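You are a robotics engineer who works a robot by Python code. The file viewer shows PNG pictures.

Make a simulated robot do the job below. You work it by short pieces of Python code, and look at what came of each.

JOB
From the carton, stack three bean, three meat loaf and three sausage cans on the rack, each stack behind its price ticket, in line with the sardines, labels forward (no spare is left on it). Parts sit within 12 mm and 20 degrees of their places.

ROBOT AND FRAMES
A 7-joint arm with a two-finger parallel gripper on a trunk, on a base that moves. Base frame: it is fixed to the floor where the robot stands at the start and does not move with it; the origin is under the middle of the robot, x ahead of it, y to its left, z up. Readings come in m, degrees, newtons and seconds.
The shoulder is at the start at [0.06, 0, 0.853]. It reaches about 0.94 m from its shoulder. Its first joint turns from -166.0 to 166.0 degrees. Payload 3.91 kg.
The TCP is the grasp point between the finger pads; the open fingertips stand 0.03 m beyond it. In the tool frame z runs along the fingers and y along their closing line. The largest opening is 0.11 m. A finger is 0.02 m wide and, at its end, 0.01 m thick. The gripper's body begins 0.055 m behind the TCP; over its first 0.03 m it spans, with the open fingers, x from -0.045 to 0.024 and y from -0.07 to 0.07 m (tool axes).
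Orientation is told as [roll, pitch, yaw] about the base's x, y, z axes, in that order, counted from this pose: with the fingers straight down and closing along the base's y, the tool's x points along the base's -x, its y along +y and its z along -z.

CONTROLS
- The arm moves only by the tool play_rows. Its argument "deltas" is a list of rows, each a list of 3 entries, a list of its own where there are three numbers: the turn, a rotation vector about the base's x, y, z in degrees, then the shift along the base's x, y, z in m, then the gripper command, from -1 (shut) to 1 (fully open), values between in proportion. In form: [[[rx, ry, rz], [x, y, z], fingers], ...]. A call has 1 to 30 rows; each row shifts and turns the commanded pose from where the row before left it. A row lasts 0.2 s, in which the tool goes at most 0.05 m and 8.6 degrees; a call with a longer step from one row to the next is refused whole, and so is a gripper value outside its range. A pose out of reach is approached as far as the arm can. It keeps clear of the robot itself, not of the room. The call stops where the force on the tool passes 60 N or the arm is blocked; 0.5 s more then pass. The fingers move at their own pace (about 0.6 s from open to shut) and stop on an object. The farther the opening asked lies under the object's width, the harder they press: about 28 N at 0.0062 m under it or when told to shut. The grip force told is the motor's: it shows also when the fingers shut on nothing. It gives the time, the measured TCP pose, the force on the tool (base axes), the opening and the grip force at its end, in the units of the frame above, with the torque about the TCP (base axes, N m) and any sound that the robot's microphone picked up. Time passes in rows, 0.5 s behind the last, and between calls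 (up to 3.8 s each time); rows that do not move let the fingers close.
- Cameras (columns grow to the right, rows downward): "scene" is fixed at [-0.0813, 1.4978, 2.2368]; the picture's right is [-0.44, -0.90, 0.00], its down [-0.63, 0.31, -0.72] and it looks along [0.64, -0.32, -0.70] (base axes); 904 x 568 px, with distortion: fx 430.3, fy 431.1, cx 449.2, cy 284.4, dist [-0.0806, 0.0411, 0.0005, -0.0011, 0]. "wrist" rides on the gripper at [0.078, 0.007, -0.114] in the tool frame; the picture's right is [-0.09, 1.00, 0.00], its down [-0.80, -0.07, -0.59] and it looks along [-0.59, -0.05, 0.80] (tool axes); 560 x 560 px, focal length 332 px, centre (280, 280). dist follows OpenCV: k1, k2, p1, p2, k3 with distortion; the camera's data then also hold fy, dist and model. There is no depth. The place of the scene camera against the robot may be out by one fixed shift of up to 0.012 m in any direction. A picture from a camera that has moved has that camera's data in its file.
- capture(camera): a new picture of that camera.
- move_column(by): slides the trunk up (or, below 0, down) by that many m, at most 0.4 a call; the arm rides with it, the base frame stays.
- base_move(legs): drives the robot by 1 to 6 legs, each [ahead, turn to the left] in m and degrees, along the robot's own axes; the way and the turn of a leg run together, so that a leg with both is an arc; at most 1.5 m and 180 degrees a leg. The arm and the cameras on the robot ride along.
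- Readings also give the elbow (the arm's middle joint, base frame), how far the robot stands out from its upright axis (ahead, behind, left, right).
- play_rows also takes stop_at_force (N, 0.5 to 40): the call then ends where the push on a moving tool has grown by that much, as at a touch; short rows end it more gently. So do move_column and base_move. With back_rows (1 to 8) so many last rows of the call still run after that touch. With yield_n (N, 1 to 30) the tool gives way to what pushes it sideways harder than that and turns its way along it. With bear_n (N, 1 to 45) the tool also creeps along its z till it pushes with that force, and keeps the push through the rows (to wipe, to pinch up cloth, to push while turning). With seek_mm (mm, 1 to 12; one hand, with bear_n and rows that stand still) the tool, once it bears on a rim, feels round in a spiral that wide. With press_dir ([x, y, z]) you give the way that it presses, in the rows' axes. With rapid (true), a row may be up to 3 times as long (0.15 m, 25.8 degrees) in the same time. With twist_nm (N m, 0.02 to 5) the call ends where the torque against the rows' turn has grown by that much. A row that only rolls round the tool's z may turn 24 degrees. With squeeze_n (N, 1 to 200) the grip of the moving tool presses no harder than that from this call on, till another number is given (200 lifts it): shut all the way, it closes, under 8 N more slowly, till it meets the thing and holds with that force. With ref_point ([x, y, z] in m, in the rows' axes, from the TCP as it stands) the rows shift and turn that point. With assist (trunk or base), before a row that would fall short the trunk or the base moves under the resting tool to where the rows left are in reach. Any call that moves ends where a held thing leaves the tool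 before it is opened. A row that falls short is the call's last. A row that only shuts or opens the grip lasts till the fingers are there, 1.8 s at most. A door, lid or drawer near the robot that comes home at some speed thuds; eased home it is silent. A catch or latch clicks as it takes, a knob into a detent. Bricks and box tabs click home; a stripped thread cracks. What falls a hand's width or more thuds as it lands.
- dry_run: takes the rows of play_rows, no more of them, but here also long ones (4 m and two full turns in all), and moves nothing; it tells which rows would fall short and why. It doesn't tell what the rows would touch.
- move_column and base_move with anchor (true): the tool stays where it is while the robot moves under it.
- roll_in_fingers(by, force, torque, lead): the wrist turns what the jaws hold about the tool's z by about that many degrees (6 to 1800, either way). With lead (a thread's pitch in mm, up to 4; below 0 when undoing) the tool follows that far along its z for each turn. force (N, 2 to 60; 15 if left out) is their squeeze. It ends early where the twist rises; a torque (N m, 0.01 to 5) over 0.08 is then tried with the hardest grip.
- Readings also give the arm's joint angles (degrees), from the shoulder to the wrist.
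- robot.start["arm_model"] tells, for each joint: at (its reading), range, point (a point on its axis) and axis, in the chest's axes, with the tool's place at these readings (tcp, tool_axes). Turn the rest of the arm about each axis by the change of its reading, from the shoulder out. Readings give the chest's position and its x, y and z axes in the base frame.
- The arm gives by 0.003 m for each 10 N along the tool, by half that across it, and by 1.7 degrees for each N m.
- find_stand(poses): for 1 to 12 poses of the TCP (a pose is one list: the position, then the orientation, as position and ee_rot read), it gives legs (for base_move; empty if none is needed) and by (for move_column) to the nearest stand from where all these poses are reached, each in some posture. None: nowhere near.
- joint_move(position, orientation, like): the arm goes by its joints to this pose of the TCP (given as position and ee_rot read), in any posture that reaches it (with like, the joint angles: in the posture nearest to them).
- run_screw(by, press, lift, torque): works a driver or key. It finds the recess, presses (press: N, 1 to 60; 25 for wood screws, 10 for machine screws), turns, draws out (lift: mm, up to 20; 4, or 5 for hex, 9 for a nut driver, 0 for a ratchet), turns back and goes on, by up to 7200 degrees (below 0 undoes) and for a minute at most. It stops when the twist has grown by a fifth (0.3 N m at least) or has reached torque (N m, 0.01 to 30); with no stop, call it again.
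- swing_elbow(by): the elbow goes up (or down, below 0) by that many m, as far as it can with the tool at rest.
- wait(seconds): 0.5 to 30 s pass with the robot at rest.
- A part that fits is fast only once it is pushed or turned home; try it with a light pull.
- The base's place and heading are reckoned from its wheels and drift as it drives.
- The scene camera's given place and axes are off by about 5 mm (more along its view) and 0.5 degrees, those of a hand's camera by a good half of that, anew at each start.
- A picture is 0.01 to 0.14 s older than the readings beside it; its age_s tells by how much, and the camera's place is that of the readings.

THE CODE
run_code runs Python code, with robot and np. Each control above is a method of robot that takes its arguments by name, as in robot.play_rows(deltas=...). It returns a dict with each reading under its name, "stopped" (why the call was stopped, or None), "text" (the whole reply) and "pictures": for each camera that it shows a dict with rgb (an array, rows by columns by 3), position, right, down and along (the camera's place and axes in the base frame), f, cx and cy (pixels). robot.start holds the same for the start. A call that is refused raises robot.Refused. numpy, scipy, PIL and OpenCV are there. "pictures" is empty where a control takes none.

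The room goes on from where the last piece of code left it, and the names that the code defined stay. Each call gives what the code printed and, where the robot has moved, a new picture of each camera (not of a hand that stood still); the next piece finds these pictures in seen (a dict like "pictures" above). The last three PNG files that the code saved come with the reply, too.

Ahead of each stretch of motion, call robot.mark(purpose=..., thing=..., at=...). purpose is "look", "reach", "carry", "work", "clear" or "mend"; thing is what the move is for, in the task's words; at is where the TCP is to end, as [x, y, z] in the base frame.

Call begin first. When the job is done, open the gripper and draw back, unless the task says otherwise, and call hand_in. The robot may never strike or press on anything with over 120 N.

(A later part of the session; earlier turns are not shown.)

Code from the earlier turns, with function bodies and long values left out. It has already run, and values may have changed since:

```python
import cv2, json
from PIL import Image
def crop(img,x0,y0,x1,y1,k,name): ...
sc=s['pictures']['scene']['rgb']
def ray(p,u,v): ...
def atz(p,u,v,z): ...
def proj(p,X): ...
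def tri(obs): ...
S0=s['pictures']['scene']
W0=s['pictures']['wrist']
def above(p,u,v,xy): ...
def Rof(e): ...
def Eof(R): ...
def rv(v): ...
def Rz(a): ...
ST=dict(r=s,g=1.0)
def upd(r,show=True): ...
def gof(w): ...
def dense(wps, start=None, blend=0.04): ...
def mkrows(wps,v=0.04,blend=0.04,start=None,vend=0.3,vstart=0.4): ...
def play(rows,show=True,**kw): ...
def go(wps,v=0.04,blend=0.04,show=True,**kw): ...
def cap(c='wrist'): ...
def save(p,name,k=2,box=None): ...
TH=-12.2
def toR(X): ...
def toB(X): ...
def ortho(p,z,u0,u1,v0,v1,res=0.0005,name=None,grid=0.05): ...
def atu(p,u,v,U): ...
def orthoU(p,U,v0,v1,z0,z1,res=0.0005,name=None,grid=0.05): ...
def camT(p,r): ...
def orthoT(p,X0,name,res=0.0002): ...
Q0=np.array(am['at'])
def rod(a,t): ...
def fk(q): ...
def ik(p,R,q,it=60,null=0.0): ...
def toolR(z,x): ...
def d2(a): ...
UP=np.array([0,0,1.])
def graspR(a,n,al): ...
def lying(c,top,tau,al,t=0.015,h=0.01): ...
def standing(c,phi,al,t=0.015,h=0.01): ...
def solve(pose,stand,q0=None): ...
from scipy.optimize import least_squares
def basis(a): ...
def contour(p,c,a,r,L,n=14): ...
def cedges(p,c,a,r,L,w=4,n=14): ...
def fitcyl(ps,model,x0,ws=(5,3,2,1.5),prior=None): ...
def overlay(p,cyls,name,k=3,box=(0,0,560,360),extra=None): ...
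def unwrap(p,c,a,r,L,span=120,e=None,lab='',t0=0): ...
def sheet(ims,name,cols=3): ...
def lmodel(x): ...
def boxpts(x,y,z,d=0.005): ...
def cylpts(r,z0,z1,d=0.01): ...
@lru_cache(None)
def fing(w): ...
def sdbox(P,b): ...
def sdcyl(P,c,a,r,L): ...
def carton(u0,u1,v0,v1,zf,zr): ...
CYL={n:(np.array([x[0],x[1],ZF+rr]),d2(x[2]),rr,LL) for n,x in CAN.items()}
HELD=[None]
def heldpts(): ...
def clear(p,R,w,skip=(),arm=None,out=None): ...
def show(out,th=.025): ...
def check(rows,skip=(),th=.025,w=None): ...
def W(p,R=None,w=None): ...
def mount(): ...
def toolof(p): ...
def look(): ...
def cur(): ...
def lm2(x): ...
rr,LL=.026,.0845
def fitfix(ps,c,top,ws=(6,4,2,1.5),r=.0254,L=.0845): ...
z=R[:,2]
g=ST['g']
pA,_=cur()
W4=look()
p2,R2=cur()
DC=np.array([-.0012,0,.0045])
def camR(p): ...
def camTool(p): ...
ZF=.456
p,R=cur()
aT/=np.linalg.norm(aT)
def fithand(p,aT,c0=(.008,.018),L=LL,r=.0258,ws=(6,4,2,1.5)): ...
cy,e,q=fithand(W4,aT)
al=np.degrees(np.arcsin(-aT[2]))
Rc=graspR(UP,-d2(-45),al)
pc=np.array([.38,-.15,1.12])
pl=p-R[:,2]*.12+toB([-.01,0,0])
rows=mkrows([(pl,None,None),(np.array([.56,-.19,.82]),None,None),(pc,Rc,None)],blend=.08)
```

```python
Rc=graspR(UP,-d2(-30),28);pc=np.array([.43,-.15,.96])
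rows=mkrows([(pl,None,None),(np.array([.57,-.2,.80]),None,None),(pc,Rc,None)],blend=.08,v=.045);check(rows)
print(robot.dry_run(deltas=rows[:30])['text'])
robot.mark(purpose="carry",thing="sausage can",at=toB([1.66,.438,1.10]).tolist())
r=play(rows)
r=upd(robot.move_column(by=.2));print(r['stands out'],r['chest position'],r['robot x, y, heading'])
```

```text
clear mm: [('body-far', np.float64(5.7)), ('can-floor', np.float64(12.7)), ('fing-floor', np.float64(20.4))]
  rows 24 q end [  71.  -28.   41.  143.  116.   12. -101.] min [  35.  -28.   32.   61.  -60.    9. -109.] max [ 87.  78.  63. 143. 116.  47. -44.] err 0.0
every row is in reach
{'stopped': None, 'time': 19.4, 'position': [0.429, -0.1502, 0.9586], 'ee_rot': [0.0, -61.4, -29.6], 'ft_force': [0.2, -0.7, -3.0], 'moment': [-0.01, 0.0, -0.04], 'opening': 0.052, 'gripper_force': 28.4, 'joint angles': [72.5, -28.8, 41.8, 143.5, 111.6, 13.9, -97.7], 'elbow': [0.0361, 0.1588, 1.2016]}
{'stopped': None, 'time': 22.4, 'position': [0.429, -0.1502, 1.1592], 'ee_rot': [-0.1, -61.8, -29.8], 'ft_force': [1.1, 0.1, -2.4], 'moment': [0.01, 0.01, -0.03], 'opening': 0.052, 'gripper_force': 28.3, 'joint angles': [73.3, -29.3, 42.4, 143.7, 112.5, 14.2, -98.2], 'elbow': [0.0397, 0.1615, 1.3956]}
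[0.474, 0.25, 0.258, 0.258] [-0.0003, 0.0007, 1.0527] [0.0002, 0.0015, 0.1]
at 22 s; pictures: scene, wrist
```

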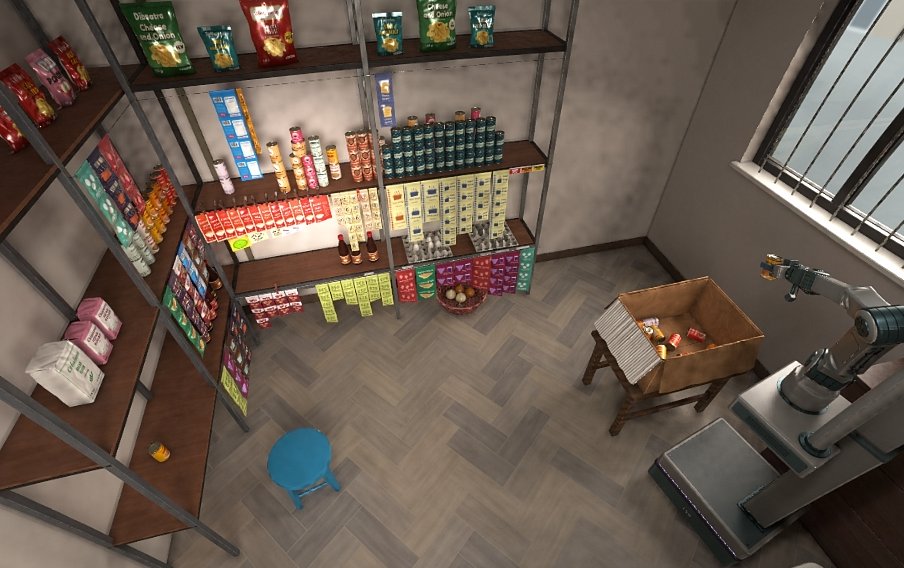

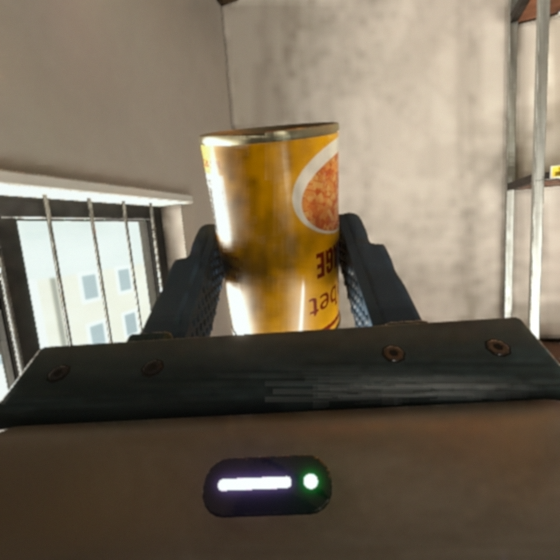

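```python
SA=seen['scene'];WA=look();rA=ST['r']
legs=[[.13,77.7],[.35,0],[.4*np.pi/2,-90],[.40,0],[.25*np.pi/2,90]]
r=upd(robot.base_move(legs=legs));print(r['text'])
x,y,h=r['robot x, y, heading'];print(toR([x,y,0]),h-TH)
```

```text
{'stopped': 'stopped in leg 1: the robot was blocked (base on something outside, behind, 0.21 m up); the commanded pose is now the measured one', 'time': 28.2, 'position': [0.4599, -0.0822, 1.1604], 'ee_rot': [-0.1, -61.8, -21.1], 'ft_force': [-0.3, -0.7, -1.6], 'moment': [0.01, 0.01, 0.0], 'opening': 0.052, 'gripper_force': 27.5, 'joint angles': [73.2, -29.2, 42.3, 143.6, 112.4, 14.1, -98.0], 'elbow': [0.0274, 0.1653, 1.3998]}
time: 28.2
position: [0.4599, -0.0822, 1.1604]
ee_rot: [-0.1, -61.8, -21.1]
ft_force: [-0.3, -0.7, -1.6]
moment: [0.01, 0.01, 0.0]
opening: 0.052
gripper_force: 27.5
joint angles: [73.2, -29.2, 42.3, 143.6, 112.4, 14.1, -98.0]
elbow: [0.0274, 0.1653, 1.3998]
trunk travel left (down, up): [-0.497, 0.113]
robot x, y, heading: [0.013, -0.0025, 8.5]
stands out: [0.474, 0.258, 0.258, 0.258]
chest position: [0.0126, 0.0005, 1.0525]
chest axes: [[0.9885, 0.1514, -0.0001], [-0.1514, 0.9885, -0.0001], [0.0, 0.0001, 1.0]]
stops so far: 1
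stopped in leg 1: the robot was blocked (base on something outside, behind, 0.21 m up); the commanded pose is now the measured one
[0.0132 0.0003 0.    ] 20.7
at 28 s; pictures: scene, wrist
```

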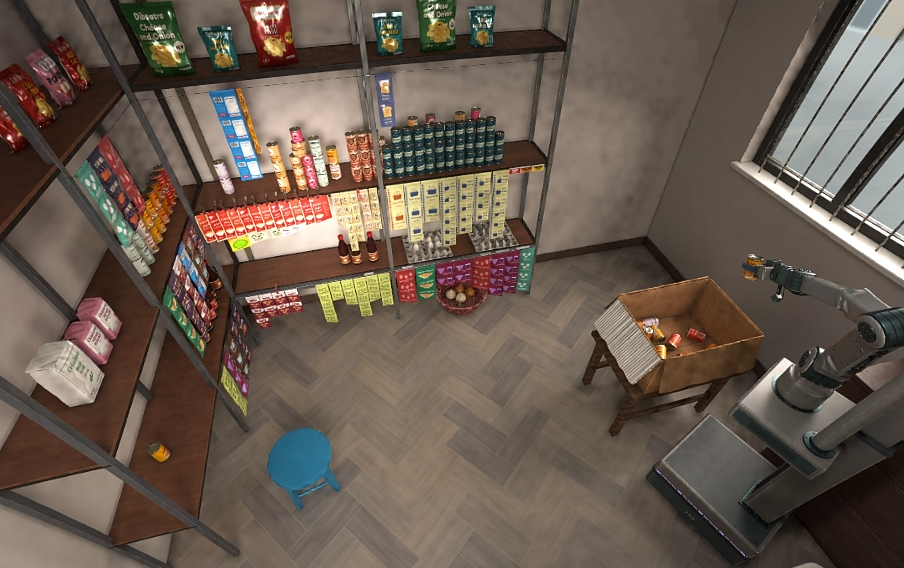

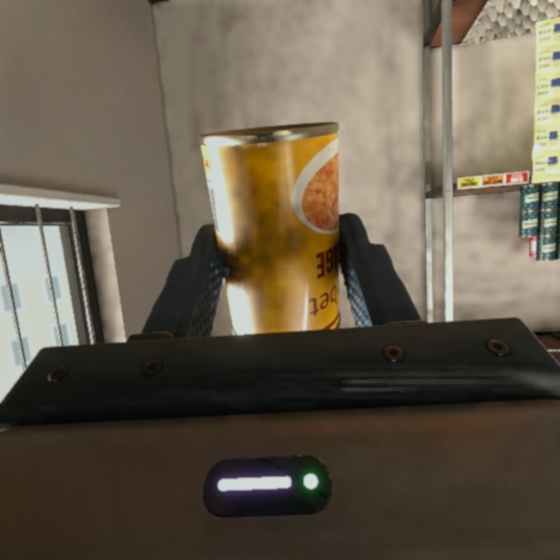

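```python
SB=cap('scene')
def gam(im,g=.55): return (255*(im/255.)**g).astype(np.uint8)
def basepts(x,y,h,z,hx=.25,hy=.258):
    c=np.array([[hx,hy],[hx,-hy],[-hx,-hy],[-hx,hy],[hx,hy]]);P=np.vstack([np.linspace(c[i],c[i+1],25) for i in range(4)])
    return np.c_[P,np.full(len(P),z)]@Rz(h).T+[x,y,0]
out=[]
for S_,pose in((SA,(0,.0015,.1)),(SB,(.013,-.0025,8.5))):
    k=4;im=cv2.resize(gam(S_['rgb'])[340:568,630:904],None,fx=k,fy=k,interpolation=cv2.INTER_CUBIC)
    im=np.vstack([im,np.zeros((60,im.shape[1],3),np.uint8)])
    for u,v in (proj(S_,basepts(*pose,.21))-[630,340])*k:cv2.circle(im,(int(u),int(v)),1,(0,255,255),-1)
    out.append(im)
Image.fromarray(out[0]).save('a.png');Image.fromarray(out[1]).save('b.png')
for z in(0,.21,.45,.8):print(z,[toR(atz(SB,u,v,z)) for u,v in[(796,567),(806,562),(822,567)]])
```

```text
0 [array([-0.3413, -0.199 ,  0.    ]), array([-0.336 , -0.2593,  0.    ]), array([-0.3672, -0.3129,  0.    ])]
0.21 [array([-0.3464, -0.0444,  0.21  ]), array([-0.3416, -0.0991,  0.21  ]), array([-0.3699, -0.1477,  0.21  ])]
0.45 [array([-0.3523,  0.1321,  0.45  ]), array([-0.348 ,  0.0839,  0.45  ]), array([-0.373 ,  0.0411,  0.45  ])]
0.8 [array([-0.3608,  0.3897,  0.8   ]), array([-0.3574,  0.3509,  0.8   ]), array([-0.3775,  0.3165,  0.8   ])]
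at 28 s; pictures: a.png, b.png
```

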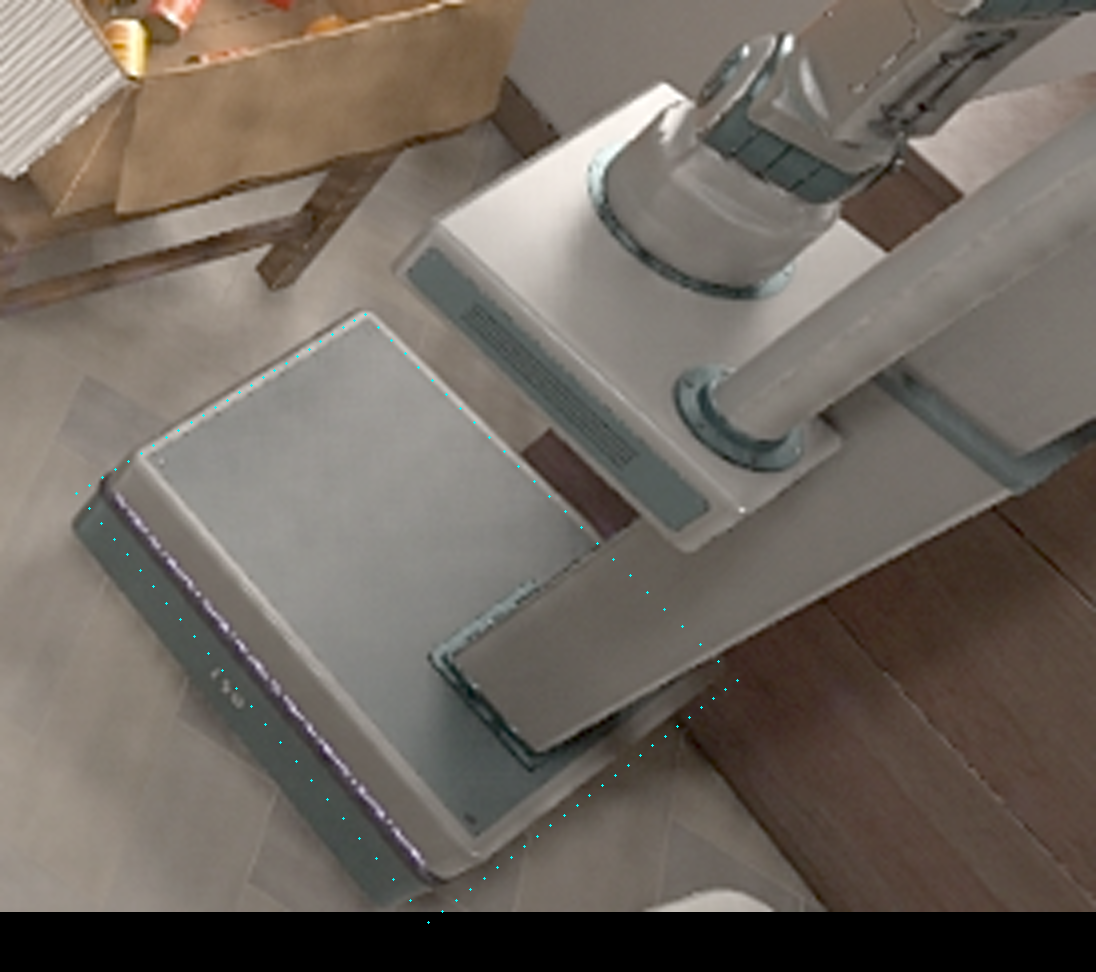

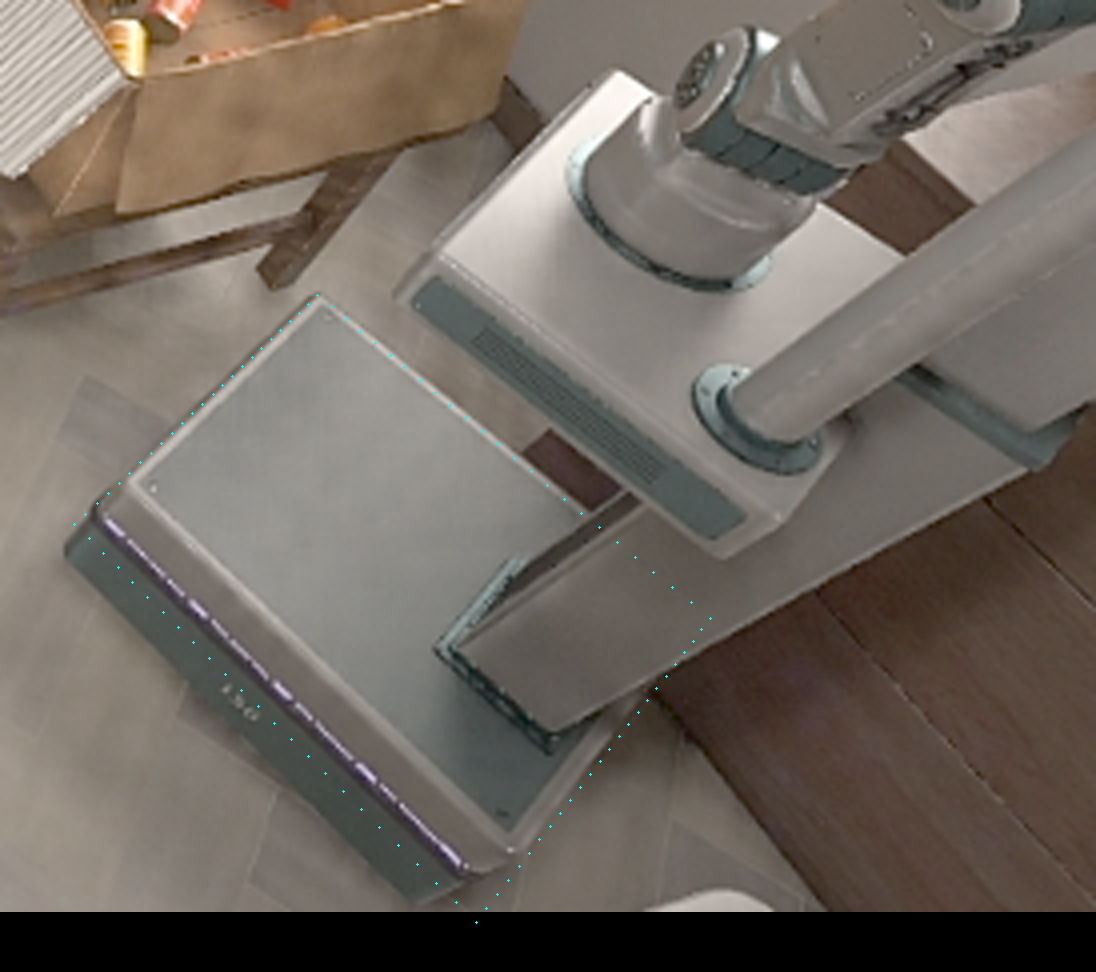

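```python
d=np.abs(SA['rgb'].astype(float)-SB['rgb'].astype(float)).mean(2)
print('white thing rows', [ (SA['rgb'][558:568,c].mean(1).round(), SB['rgb'][558:568,c].mean(1).round()) for c in (800,812)])
save(gam(W0['rgb']),'a.png',5,(260,20,460,340))
save(gam(SB['rgb']),'b.png',8,(575,330,735,445))
WB=look();save(WB,'c.png',6,(400,0,560,300))
w0=camR(W0)
for uv in[(320,62),(318,80),(335,62),(293,222),(305,222)]:print(uv,atz(w0,*uv,0))
```

```text
white thing rows [(array([ 49.,  49.,  49.,  51.,  50.,  50.,  61., 110., 146., 144.]), array([ 50.,  50.,  49.,  50.,  52.,  50.,  61., 108., 148., 144.])), (array([ 48.,  47.,  46.,  41.,  75., 140., 135., 130., 129., 126.]), array([ 47.,  47.,  47.,  44.,  77., 139., 134., 130., 131., 125.]))]
(320, 62) [ 0.4256 -0.2707  0.    ]
(318, 80) [ 0.4553 -0.2688  0.    ]
(335, 62) [ 0.4219 -0.2421  0.    ]
(293, 222) [ 0.7674 -0.2718  0.    ]
(305, 222) [ 0.7636 -0.2417  0.    ]
at 28 s; pictures: a.png, b.png, c.png
```

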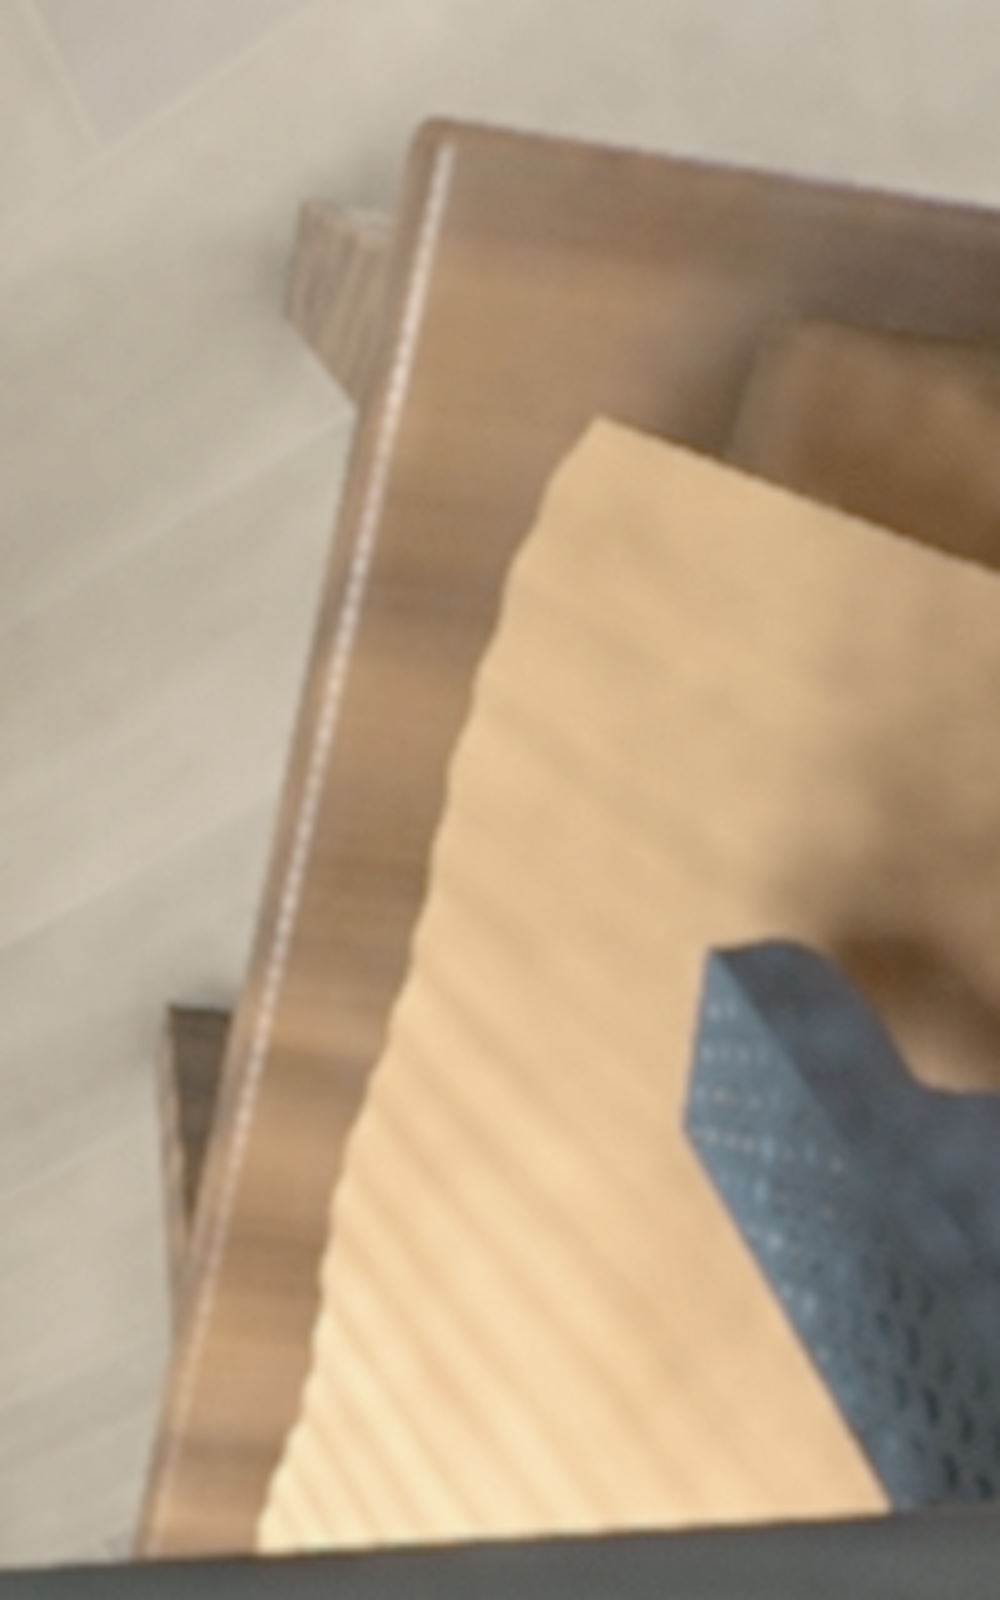

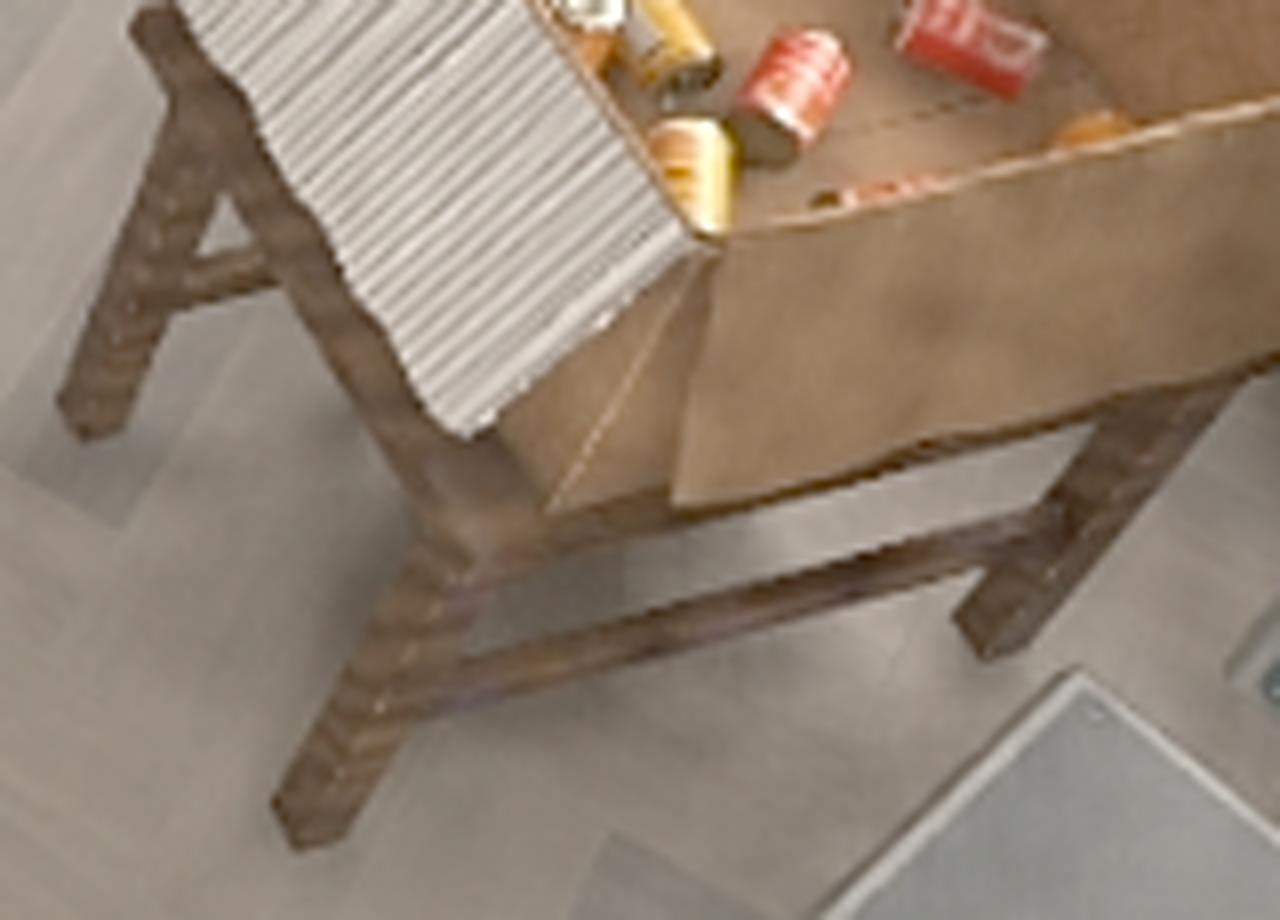

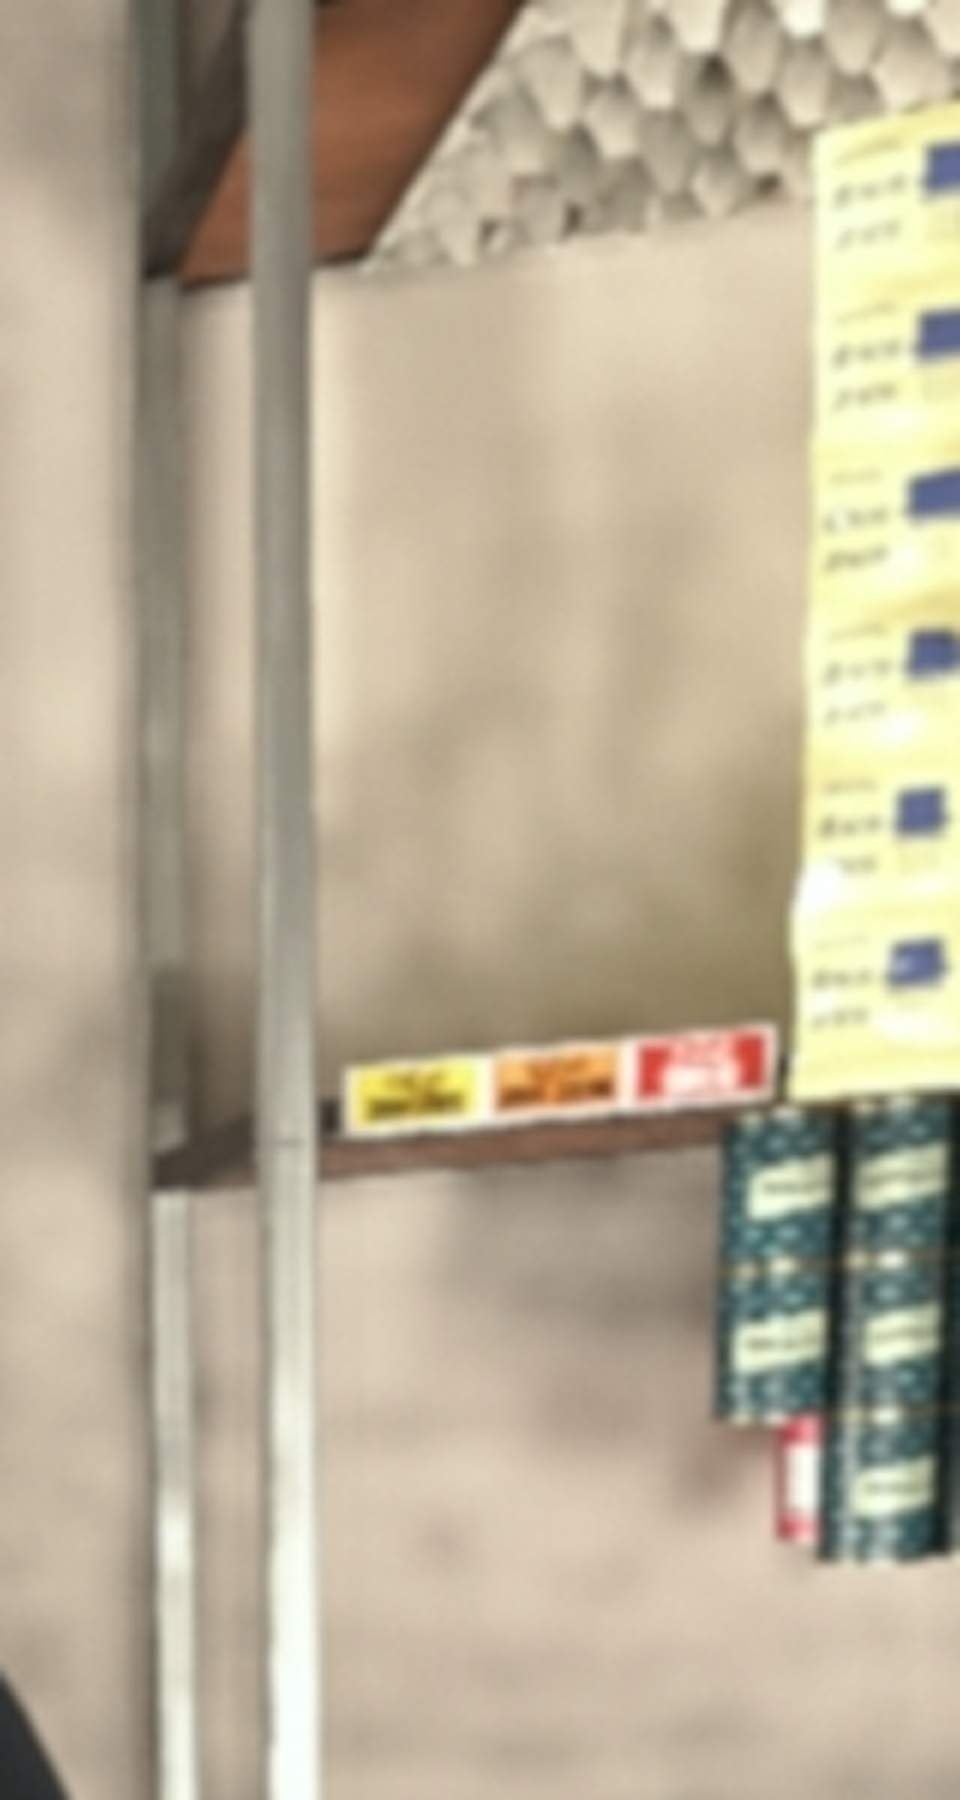

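```python
wa,wb=camR(WA),camR(WB)
crop(gam(SA['rgb']),740,240,830,310,12,'a.png');crop(gam(SB['rgb']),730,240,820,310,12,'b.png');crop(gam(sc),745,280,835,350,12,'c.png')
for Wx in(WA,WB):
    p,R=toolof(Wx);print(toR(p+R@HELD[0][0]),proj(SB,p+R@HELD[0][0]),'cam',proj(SB,Wx['position']))
print(proj(SB,fk(Q0)[2][5]+[0,0,.853]),proj(SB,W0['position']))
for n in('B2','B3','S1'):print(n,CYL[n][0],proj(SB,toB(CYL[n][0]-[0,0,.004])))
```

```text
[ 0.4606 -0.0591  1.1461] [[771.0804 270.4216]] cam [[788.3854 297.9234]]
[0.4788 0.0151 1.1459] [[752.29   270.4624]] cam [[774.2754 298.1797]]
[[787.121  306.3301]] [[791.0497 331.6552]]
B2 [ 0.639  -0.15    0.4865] [[694.7597 338.1537]]
B3 [ 0.6302 -0.0021  0.4862] [[671.9459 345.0957]]
S1 [0.5781 0.1071 0.4862] [[659.5511 357.367 ]]
at 28 s; pictures: a.png, b.png, c.png
```

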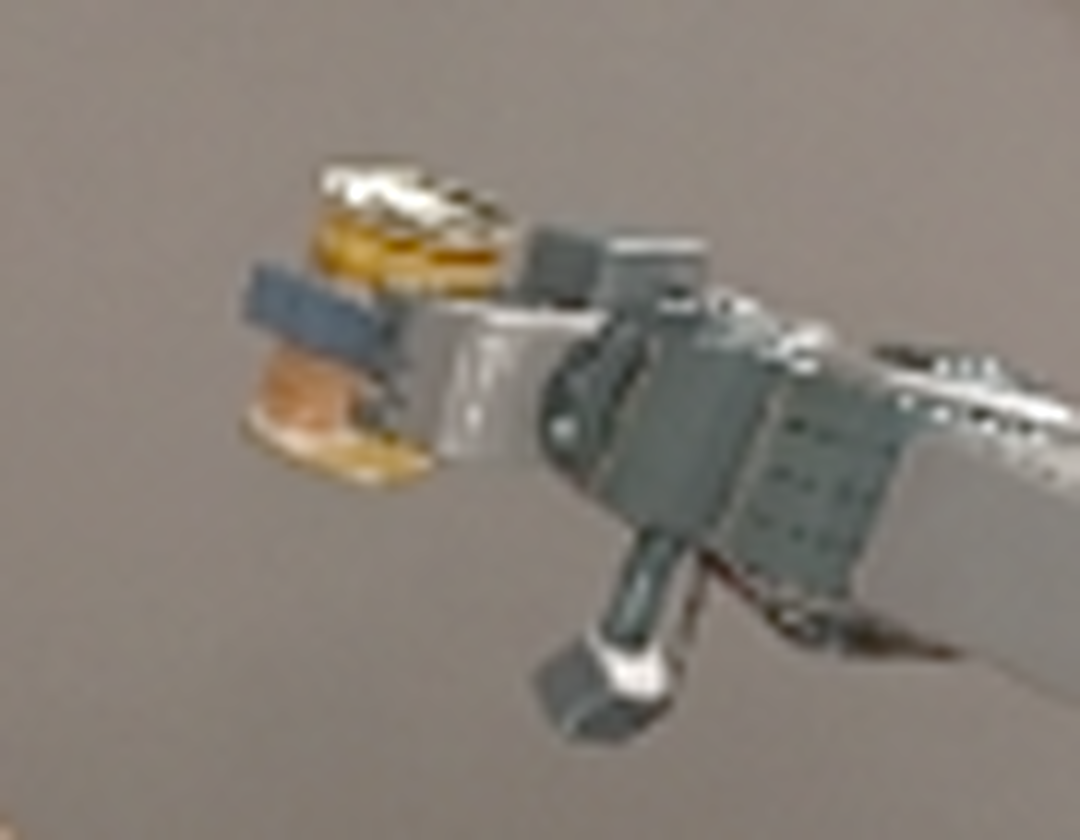

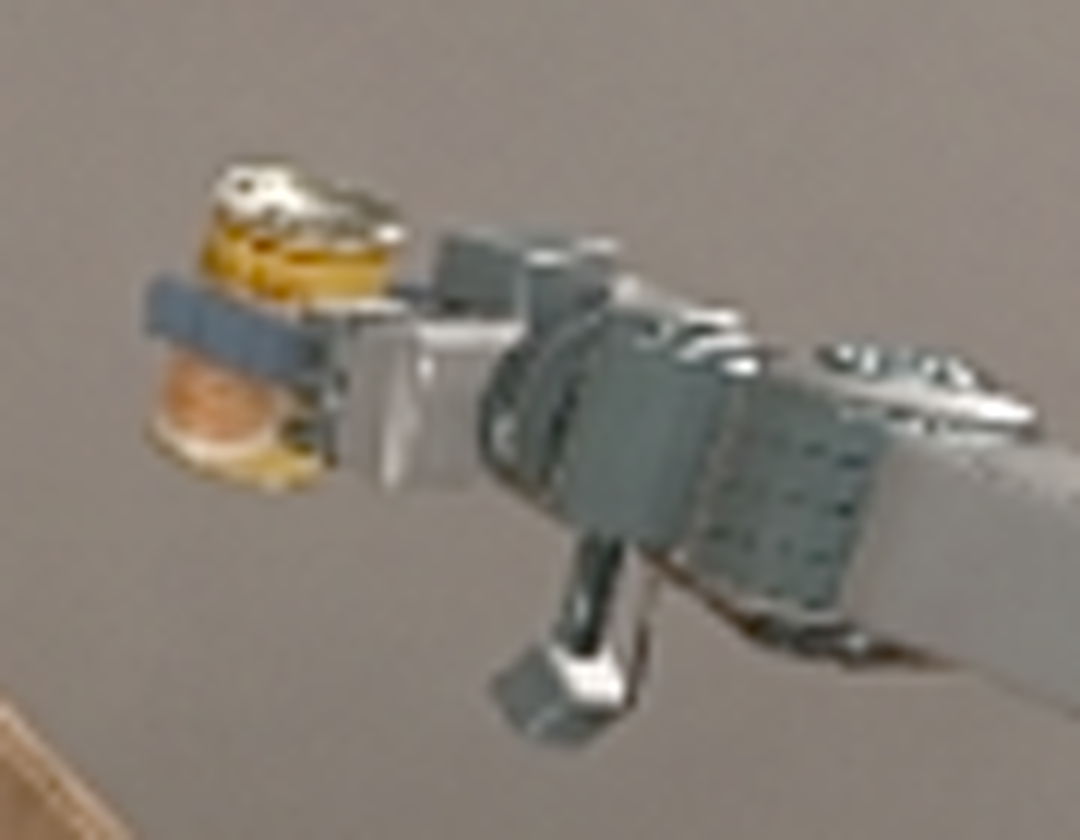

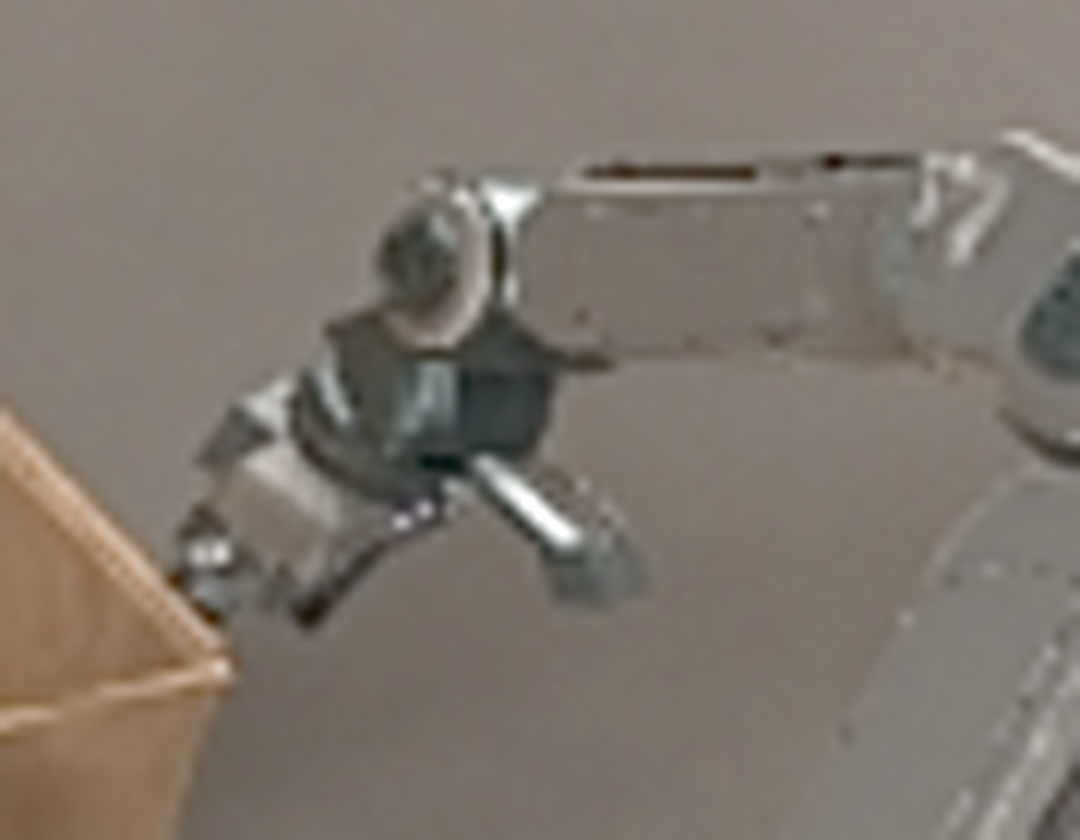

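```python
kp=[([.4606,-.0591,1.1461],(771.3,267.1)),([.4788,.0151,1.1459],(752.9,267.3)),([.639,-.15,.482],(696,335.6)),([.6302,-.0021,.482],(674,342)),([.7495,-.1265,.482],(680,320.3)),([.422,-.236,0],(698.4,412.5))]
def scam(x,S=S0):
    q=dict(S);Rr=rv(x[:3]);q['position']=toR(S['position']+x[3:])
    for k in('right','down','along'):q[k]=toR(Rr@S[k])
    return q
sol=least_squares(lambda x:np.r_[np.concatenate([proj(scam(x),np.array(X))[0]-uv for X,uv in kp])/.6,x[:3]/.5,x[3:]/.008],np.zeros(6));XS=sol.x;print(XS,sol.fun[:12]*.6)
sB=scam(XS,SB)
print('counter',[atz(sB,630+u/4,340+v/4,0) for u,v in[(690,735),(828,910),(525,452)]])
print('white',[atz(sB,806,562,z) for z in(0,.45,.8)])
print('legs',[atz(sB,575+u/8,330+v/8,0) for u,v in[(987,660),(300,850),(85,442),(57,405)]])
print('post',atz(sB,528,294,0),atz(sB,398,318,0),'basket',atz(sB,461,314,.05))
print('base corners',[[atz(sB,630+u/4,340+v/4,z)[:2] for z in (.18,.21,.24)] for u,v in[(95,510),(465,872)]])
print(toR(basepts(.013,-.0025,8.5,.2))[[0,75]])
print('ticket',tri([(sB,538.4,167.7),(wb,400+415/6,1097/6)]),tri([(sB,514.8,171.2),(wb,400+703/6,1065/6)]))
```

```text
[ 0.4608 -0.003  -0.1486 -0.0039  0.0027  0.0061] [ 0.4523 -0.0711  0.0636 -0.114   0.0383 -0.4901 -0.7104  0.1379 -0.1412  0.3324  0.1192  0.2655]
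counter [array([-0.218 , -0.3506,  0.    ]), array([-0.3959, -0.3504,  0.    ]), array([ 0.1231, -0.4184,  0.    ])]
white [array([-0.3486, -0.2345,  0.    ]), array([-0.359 ,  0.1032,  0.45  ]), array([-0.3671,  0.3658,  0.8   ])]
legs [array([ 0.4236, -0.2362,  0.    ]), array([0.4266, 0.3242, 0.    ]), array([0.7651, 0.3211, 0.    ]), array([0.8005, 0.327 , 0.    ])]
post [1.5735 0.3779 0.    ] [1.5822 1.3312 0.    ] basket [1.4667 0.913  0.05  ]
base corners [[array([0.1613, 0.2983]), array([0.1531, 0.315 ]), array([0.145 , 0.3318])], [array([-0.2812,  0.1326]), array([-0.2829,  0.1517]), array([-0.2846,  0.1709])]]
[[ 0.1559  0.33    0.2   ]
 [-0.3118  0.1533  0.2   ]]
ticket (array([1.5769, 0.4439, 1.0291]), [array([ 0.1, -0.1]), array([ 0.2, -0.3])]) (array([1.5764, 0.585 , 1.0269]), [array([ 0.1, -0.2]), array([ 0.2, -0.3])])
at 28 s; pictures: none, as the robot has not moved
```

```python
def simlegs(x,y,h,legs,n=20):
    out=[]
    for a,t in legs:
        for i in range(n):
            hm=np.radians(h+t/n/2);x+=a/n*np.cos(hm);y+=a/n*np.sin(hm);h+=t/n;out.append((x,y,h))
    return np.array(out)
legs=[[.055,6],[0,-30],[-.06,0],[.06,48],[0,45.3]]
tr=simlegs(.0132,.0015,20.7,legs);C=np.vstack([basepts(*t,.2)[::25] for t in tr]);print(tr[19::20],C.min(0),C.max(0))
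robot.mark(purpose="mend",thing="turning out of the corner with the sausage can",at=toB([.21,.48,1.16]).tolist())
r=upd(robot.base_move(legs=legs));x,y,h=r['robot x, y, heading'];print(toR([x,y,0]),h-TH,r['stands out'])
```

```text
[[ 0.0635  0.0236 26.7   ]
 [ 0.0635  0.0236 -3.3   ]
 [ 0.0036  0.0271 -3.3   ]
 [ 0.0581  0.0476 44.7   ]
 [ 0.0581  0.0476 90.    ]] [-0.3101 -0.328   0.2   ] [0.4173 0.4069 0.2   ]
{'stopped': None, 'time': 35.6, 'position': [0.2966, 0.4296, 1.1592], 'ee_rot': [0.0, -61.8, 49.2], 'ft_force': [0.3, 0.7, -1.9], 'moment': [0.0, 0.01, -0.04], 'opening': 0.052, 'gripper_force': 28.0, 'joint angles': [73.0, -29.3, 42.2, 143.6, 112.1, 14.0, -97.7], 'elbow': [-0.0843, 0.1057, 1.3973]}
[0.0582 0.0505 0.    ] 91.3 [0.474, 0.253, 0.258, 0.258]
at 36 s; pictures: scene, wrist
```

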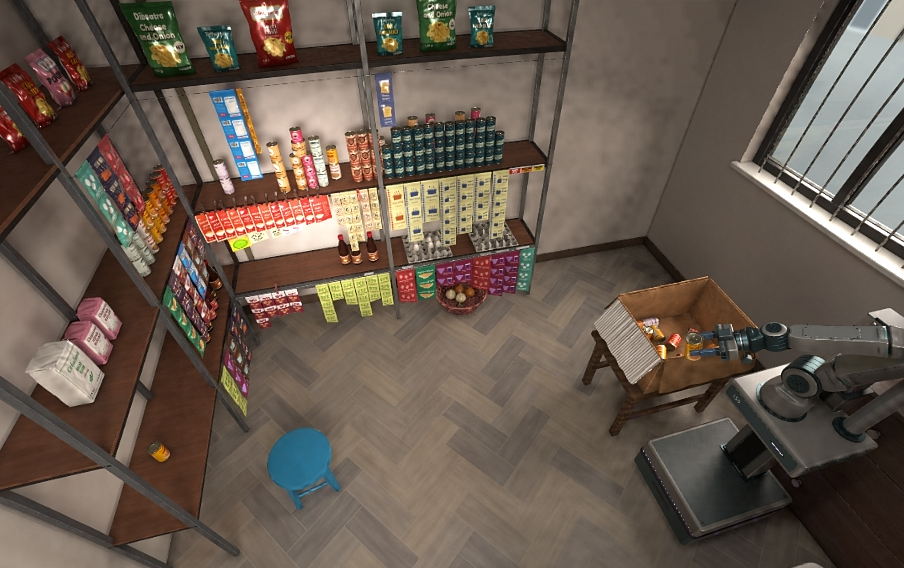

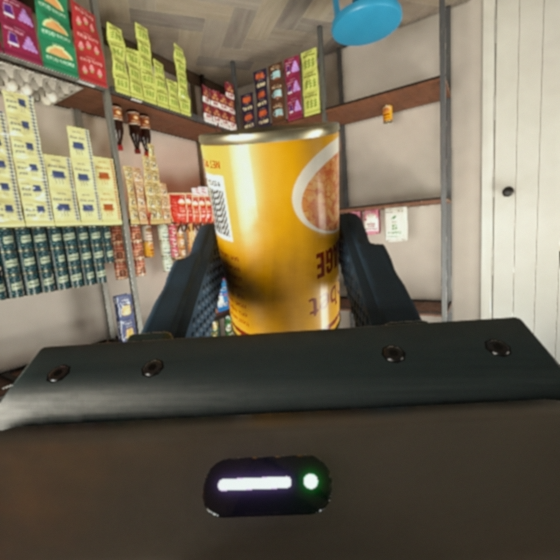

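```python
def drawbase(S,name,x,y,h):
    sC=scam(XS,S);P=basepts(x,y,h,.21);uv=proj(sC,P);x0,y0=np.maximum(uv.min(0)-30,0).astype(int);k=5
    im=cv2.resize(gam(S['rgb'])[y0:y0+190,x0:x0+230],None,fx=k,fy=k,interpolation=cv2.INTER_CUBIC)
    for u,v in (uv-[x0,y0])*k:cv2.circle(im,(int(u),int(v)),1,(0,255,255),-1)
    Image.fromarray(im).save(name);return x0,y0
def bpose():
    x,y,h=ST['r']['robot x, y, heading'];u,v,_=toR([x,y,0]);return u,v,h-TH
print(drawbase(seen['scene'],'a.png',*bpose()))
legs=[[.40,-1.3],[.38*np.pi/2,-90],[.43,0],[.25*np.pi/2,90]]
print(simlegs(*bpose(),legs)[19::20])
robot.mark(purpose="carry",thing="sausage can",at=toB([1.65,.444,1.10]).tolist())
r=upd(robot.base_move(legs=legs));print(bpose(),r['stands out'])
SC=cap('scene');WC=look();print(drawbase(SC,'b.png',*bpose()))
```

```text
(np.int64(608), np.int64(381))
[[ 0.0537  0.4505 90.    ]
 [ 0.4338  0.8306  0.    ]
 [ 0.8638  0.8306  0.    ]
 [ 1.1139  1.0807 90.    ]]
{'stopped': None, 'time': 48.1, 'position': [1.5771, 1.1809, 1.1616], 'ee_rot': [-0.1, -61.9, 47.6], 'ft_force': [-0.8, 0.6, -2.2], 'moment': [-0.01, 0.02, 0.01], 'opening': 0.052, 'gripper_force': 28.1, 'joint angles': [73.0, -29.3, 42.2, 143.7, 112.0, 14.0, -97.6], 'elbow': [1.1877, 0.865, 1.3993]}
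(np.float64(1.140254780617603), np.float64(1.0632772758216469), 89.9) [0.473, 0.259, 0.258, 0.258]
(np.int64(372), np.int64(272))
at 48 s; pictures: scene, wrist, a.png, b.png
```

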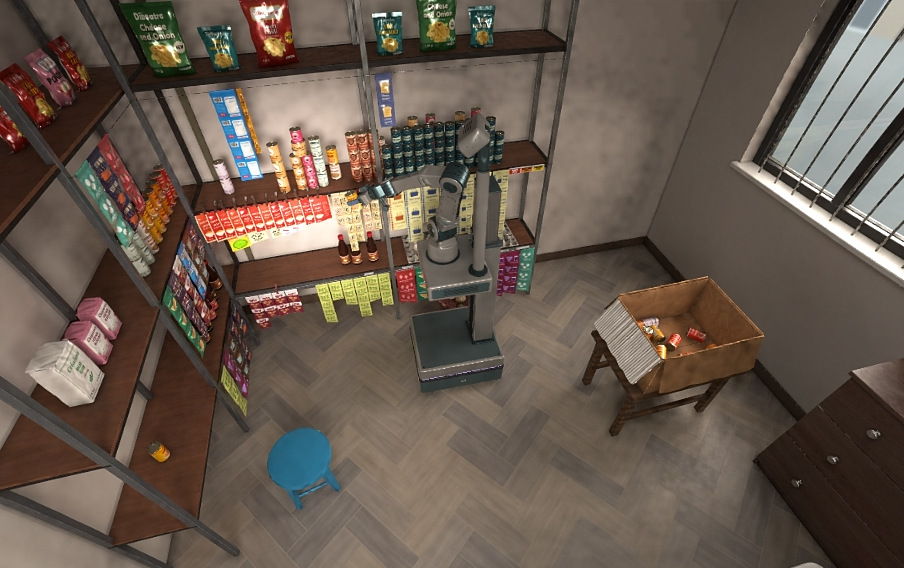

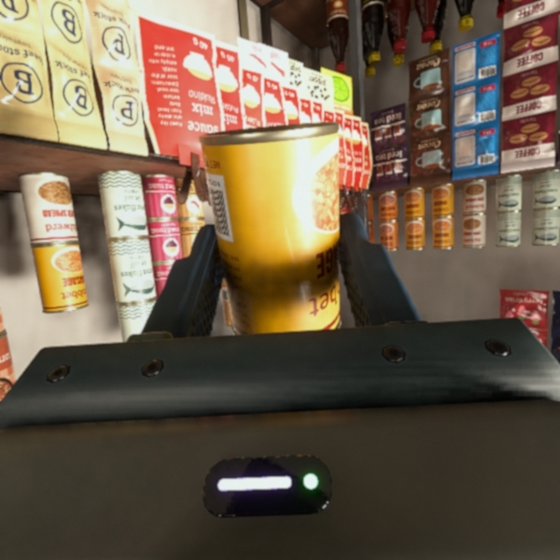

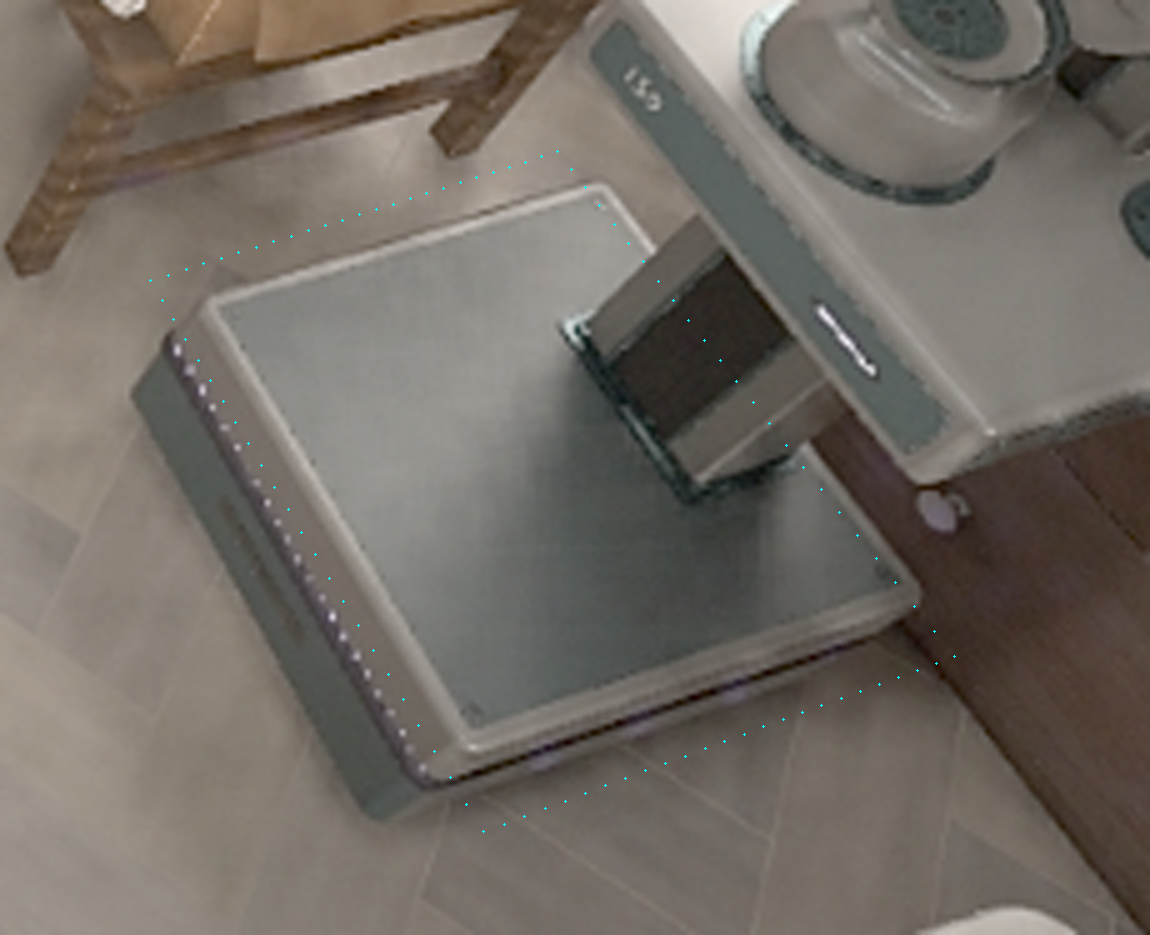

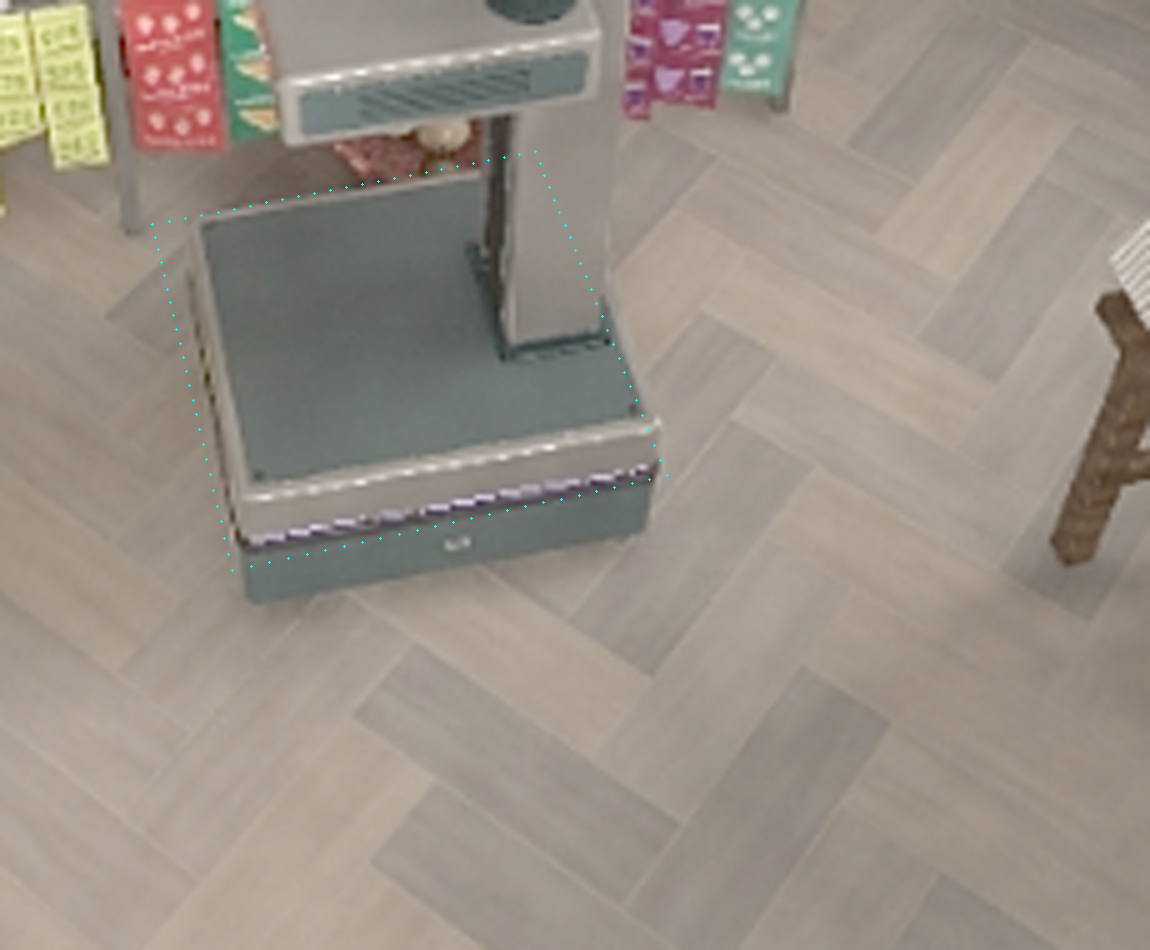

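```python
sC=scam(XS,SC)
print('knob',atz(sC,797,483,.21))
crop(gam(SC['rgb']),740,340,904,568,5,'a.png')
A_=[(608+u/5,381+v/5) for u,v in[(208,298),(470,752),(918,595),(600,185)]]
def corners(x,y,h,hx,hy,z): return np.array([[hx,-hy,z],[hx,hy,z],[-hx,hy,z],[-hx,-hy,z]])@Rz(h).T+[x,y,0]
so=least_squares(lambda x:np.r_[(proj(sC,corners(*x))-A_).ravel(),(x[:2]-[.058,.05])/.003],[.058,.05,91.3,.24,.22,.28]);print(so.x,so.fun)
B_=[(372+u/5,272+v/5) for u,v in[(200,218),(250,497),(657,422)]]
so2=least_squares(lambda x:(proj(sC,corners(*x,*so.x[3:])[:3])-B_).ravel(),[1.14,1.06,90]);print(so2.x,so2.fun)
# heading from the shelf edge seen by the wrist camera
wc=camR(WC);save(WC,'b.png',5,(0,120,220,340))
p,R=cur();print('can',toR(p+R@HELD[0][0]),proj(sC,toR(p+R@HELD[0][0])));crop(SC['rgb'],335,170,405,220,12,'c.png')
```

```text
knob [-0.0885 -0.3001  0.21  ]
[ 0.0577  0.0499 90.1946  0.2341  0.2084  0.2454] [-0.6131  0.5294  0.3702 -0.8372  0.0747  0.5271 -0.0041 -0.2747 -0.1026 -0.0336]
[ 1.147  1.035 87.453] [-0.5047 -0.1737  0.0818 -0.2566  0.3806  0.3464]
can [1.2967 1.4989 1.1461] [[348.7783 204.3775]]
at 48 s; pictures: a.png, b.png, c.png
```

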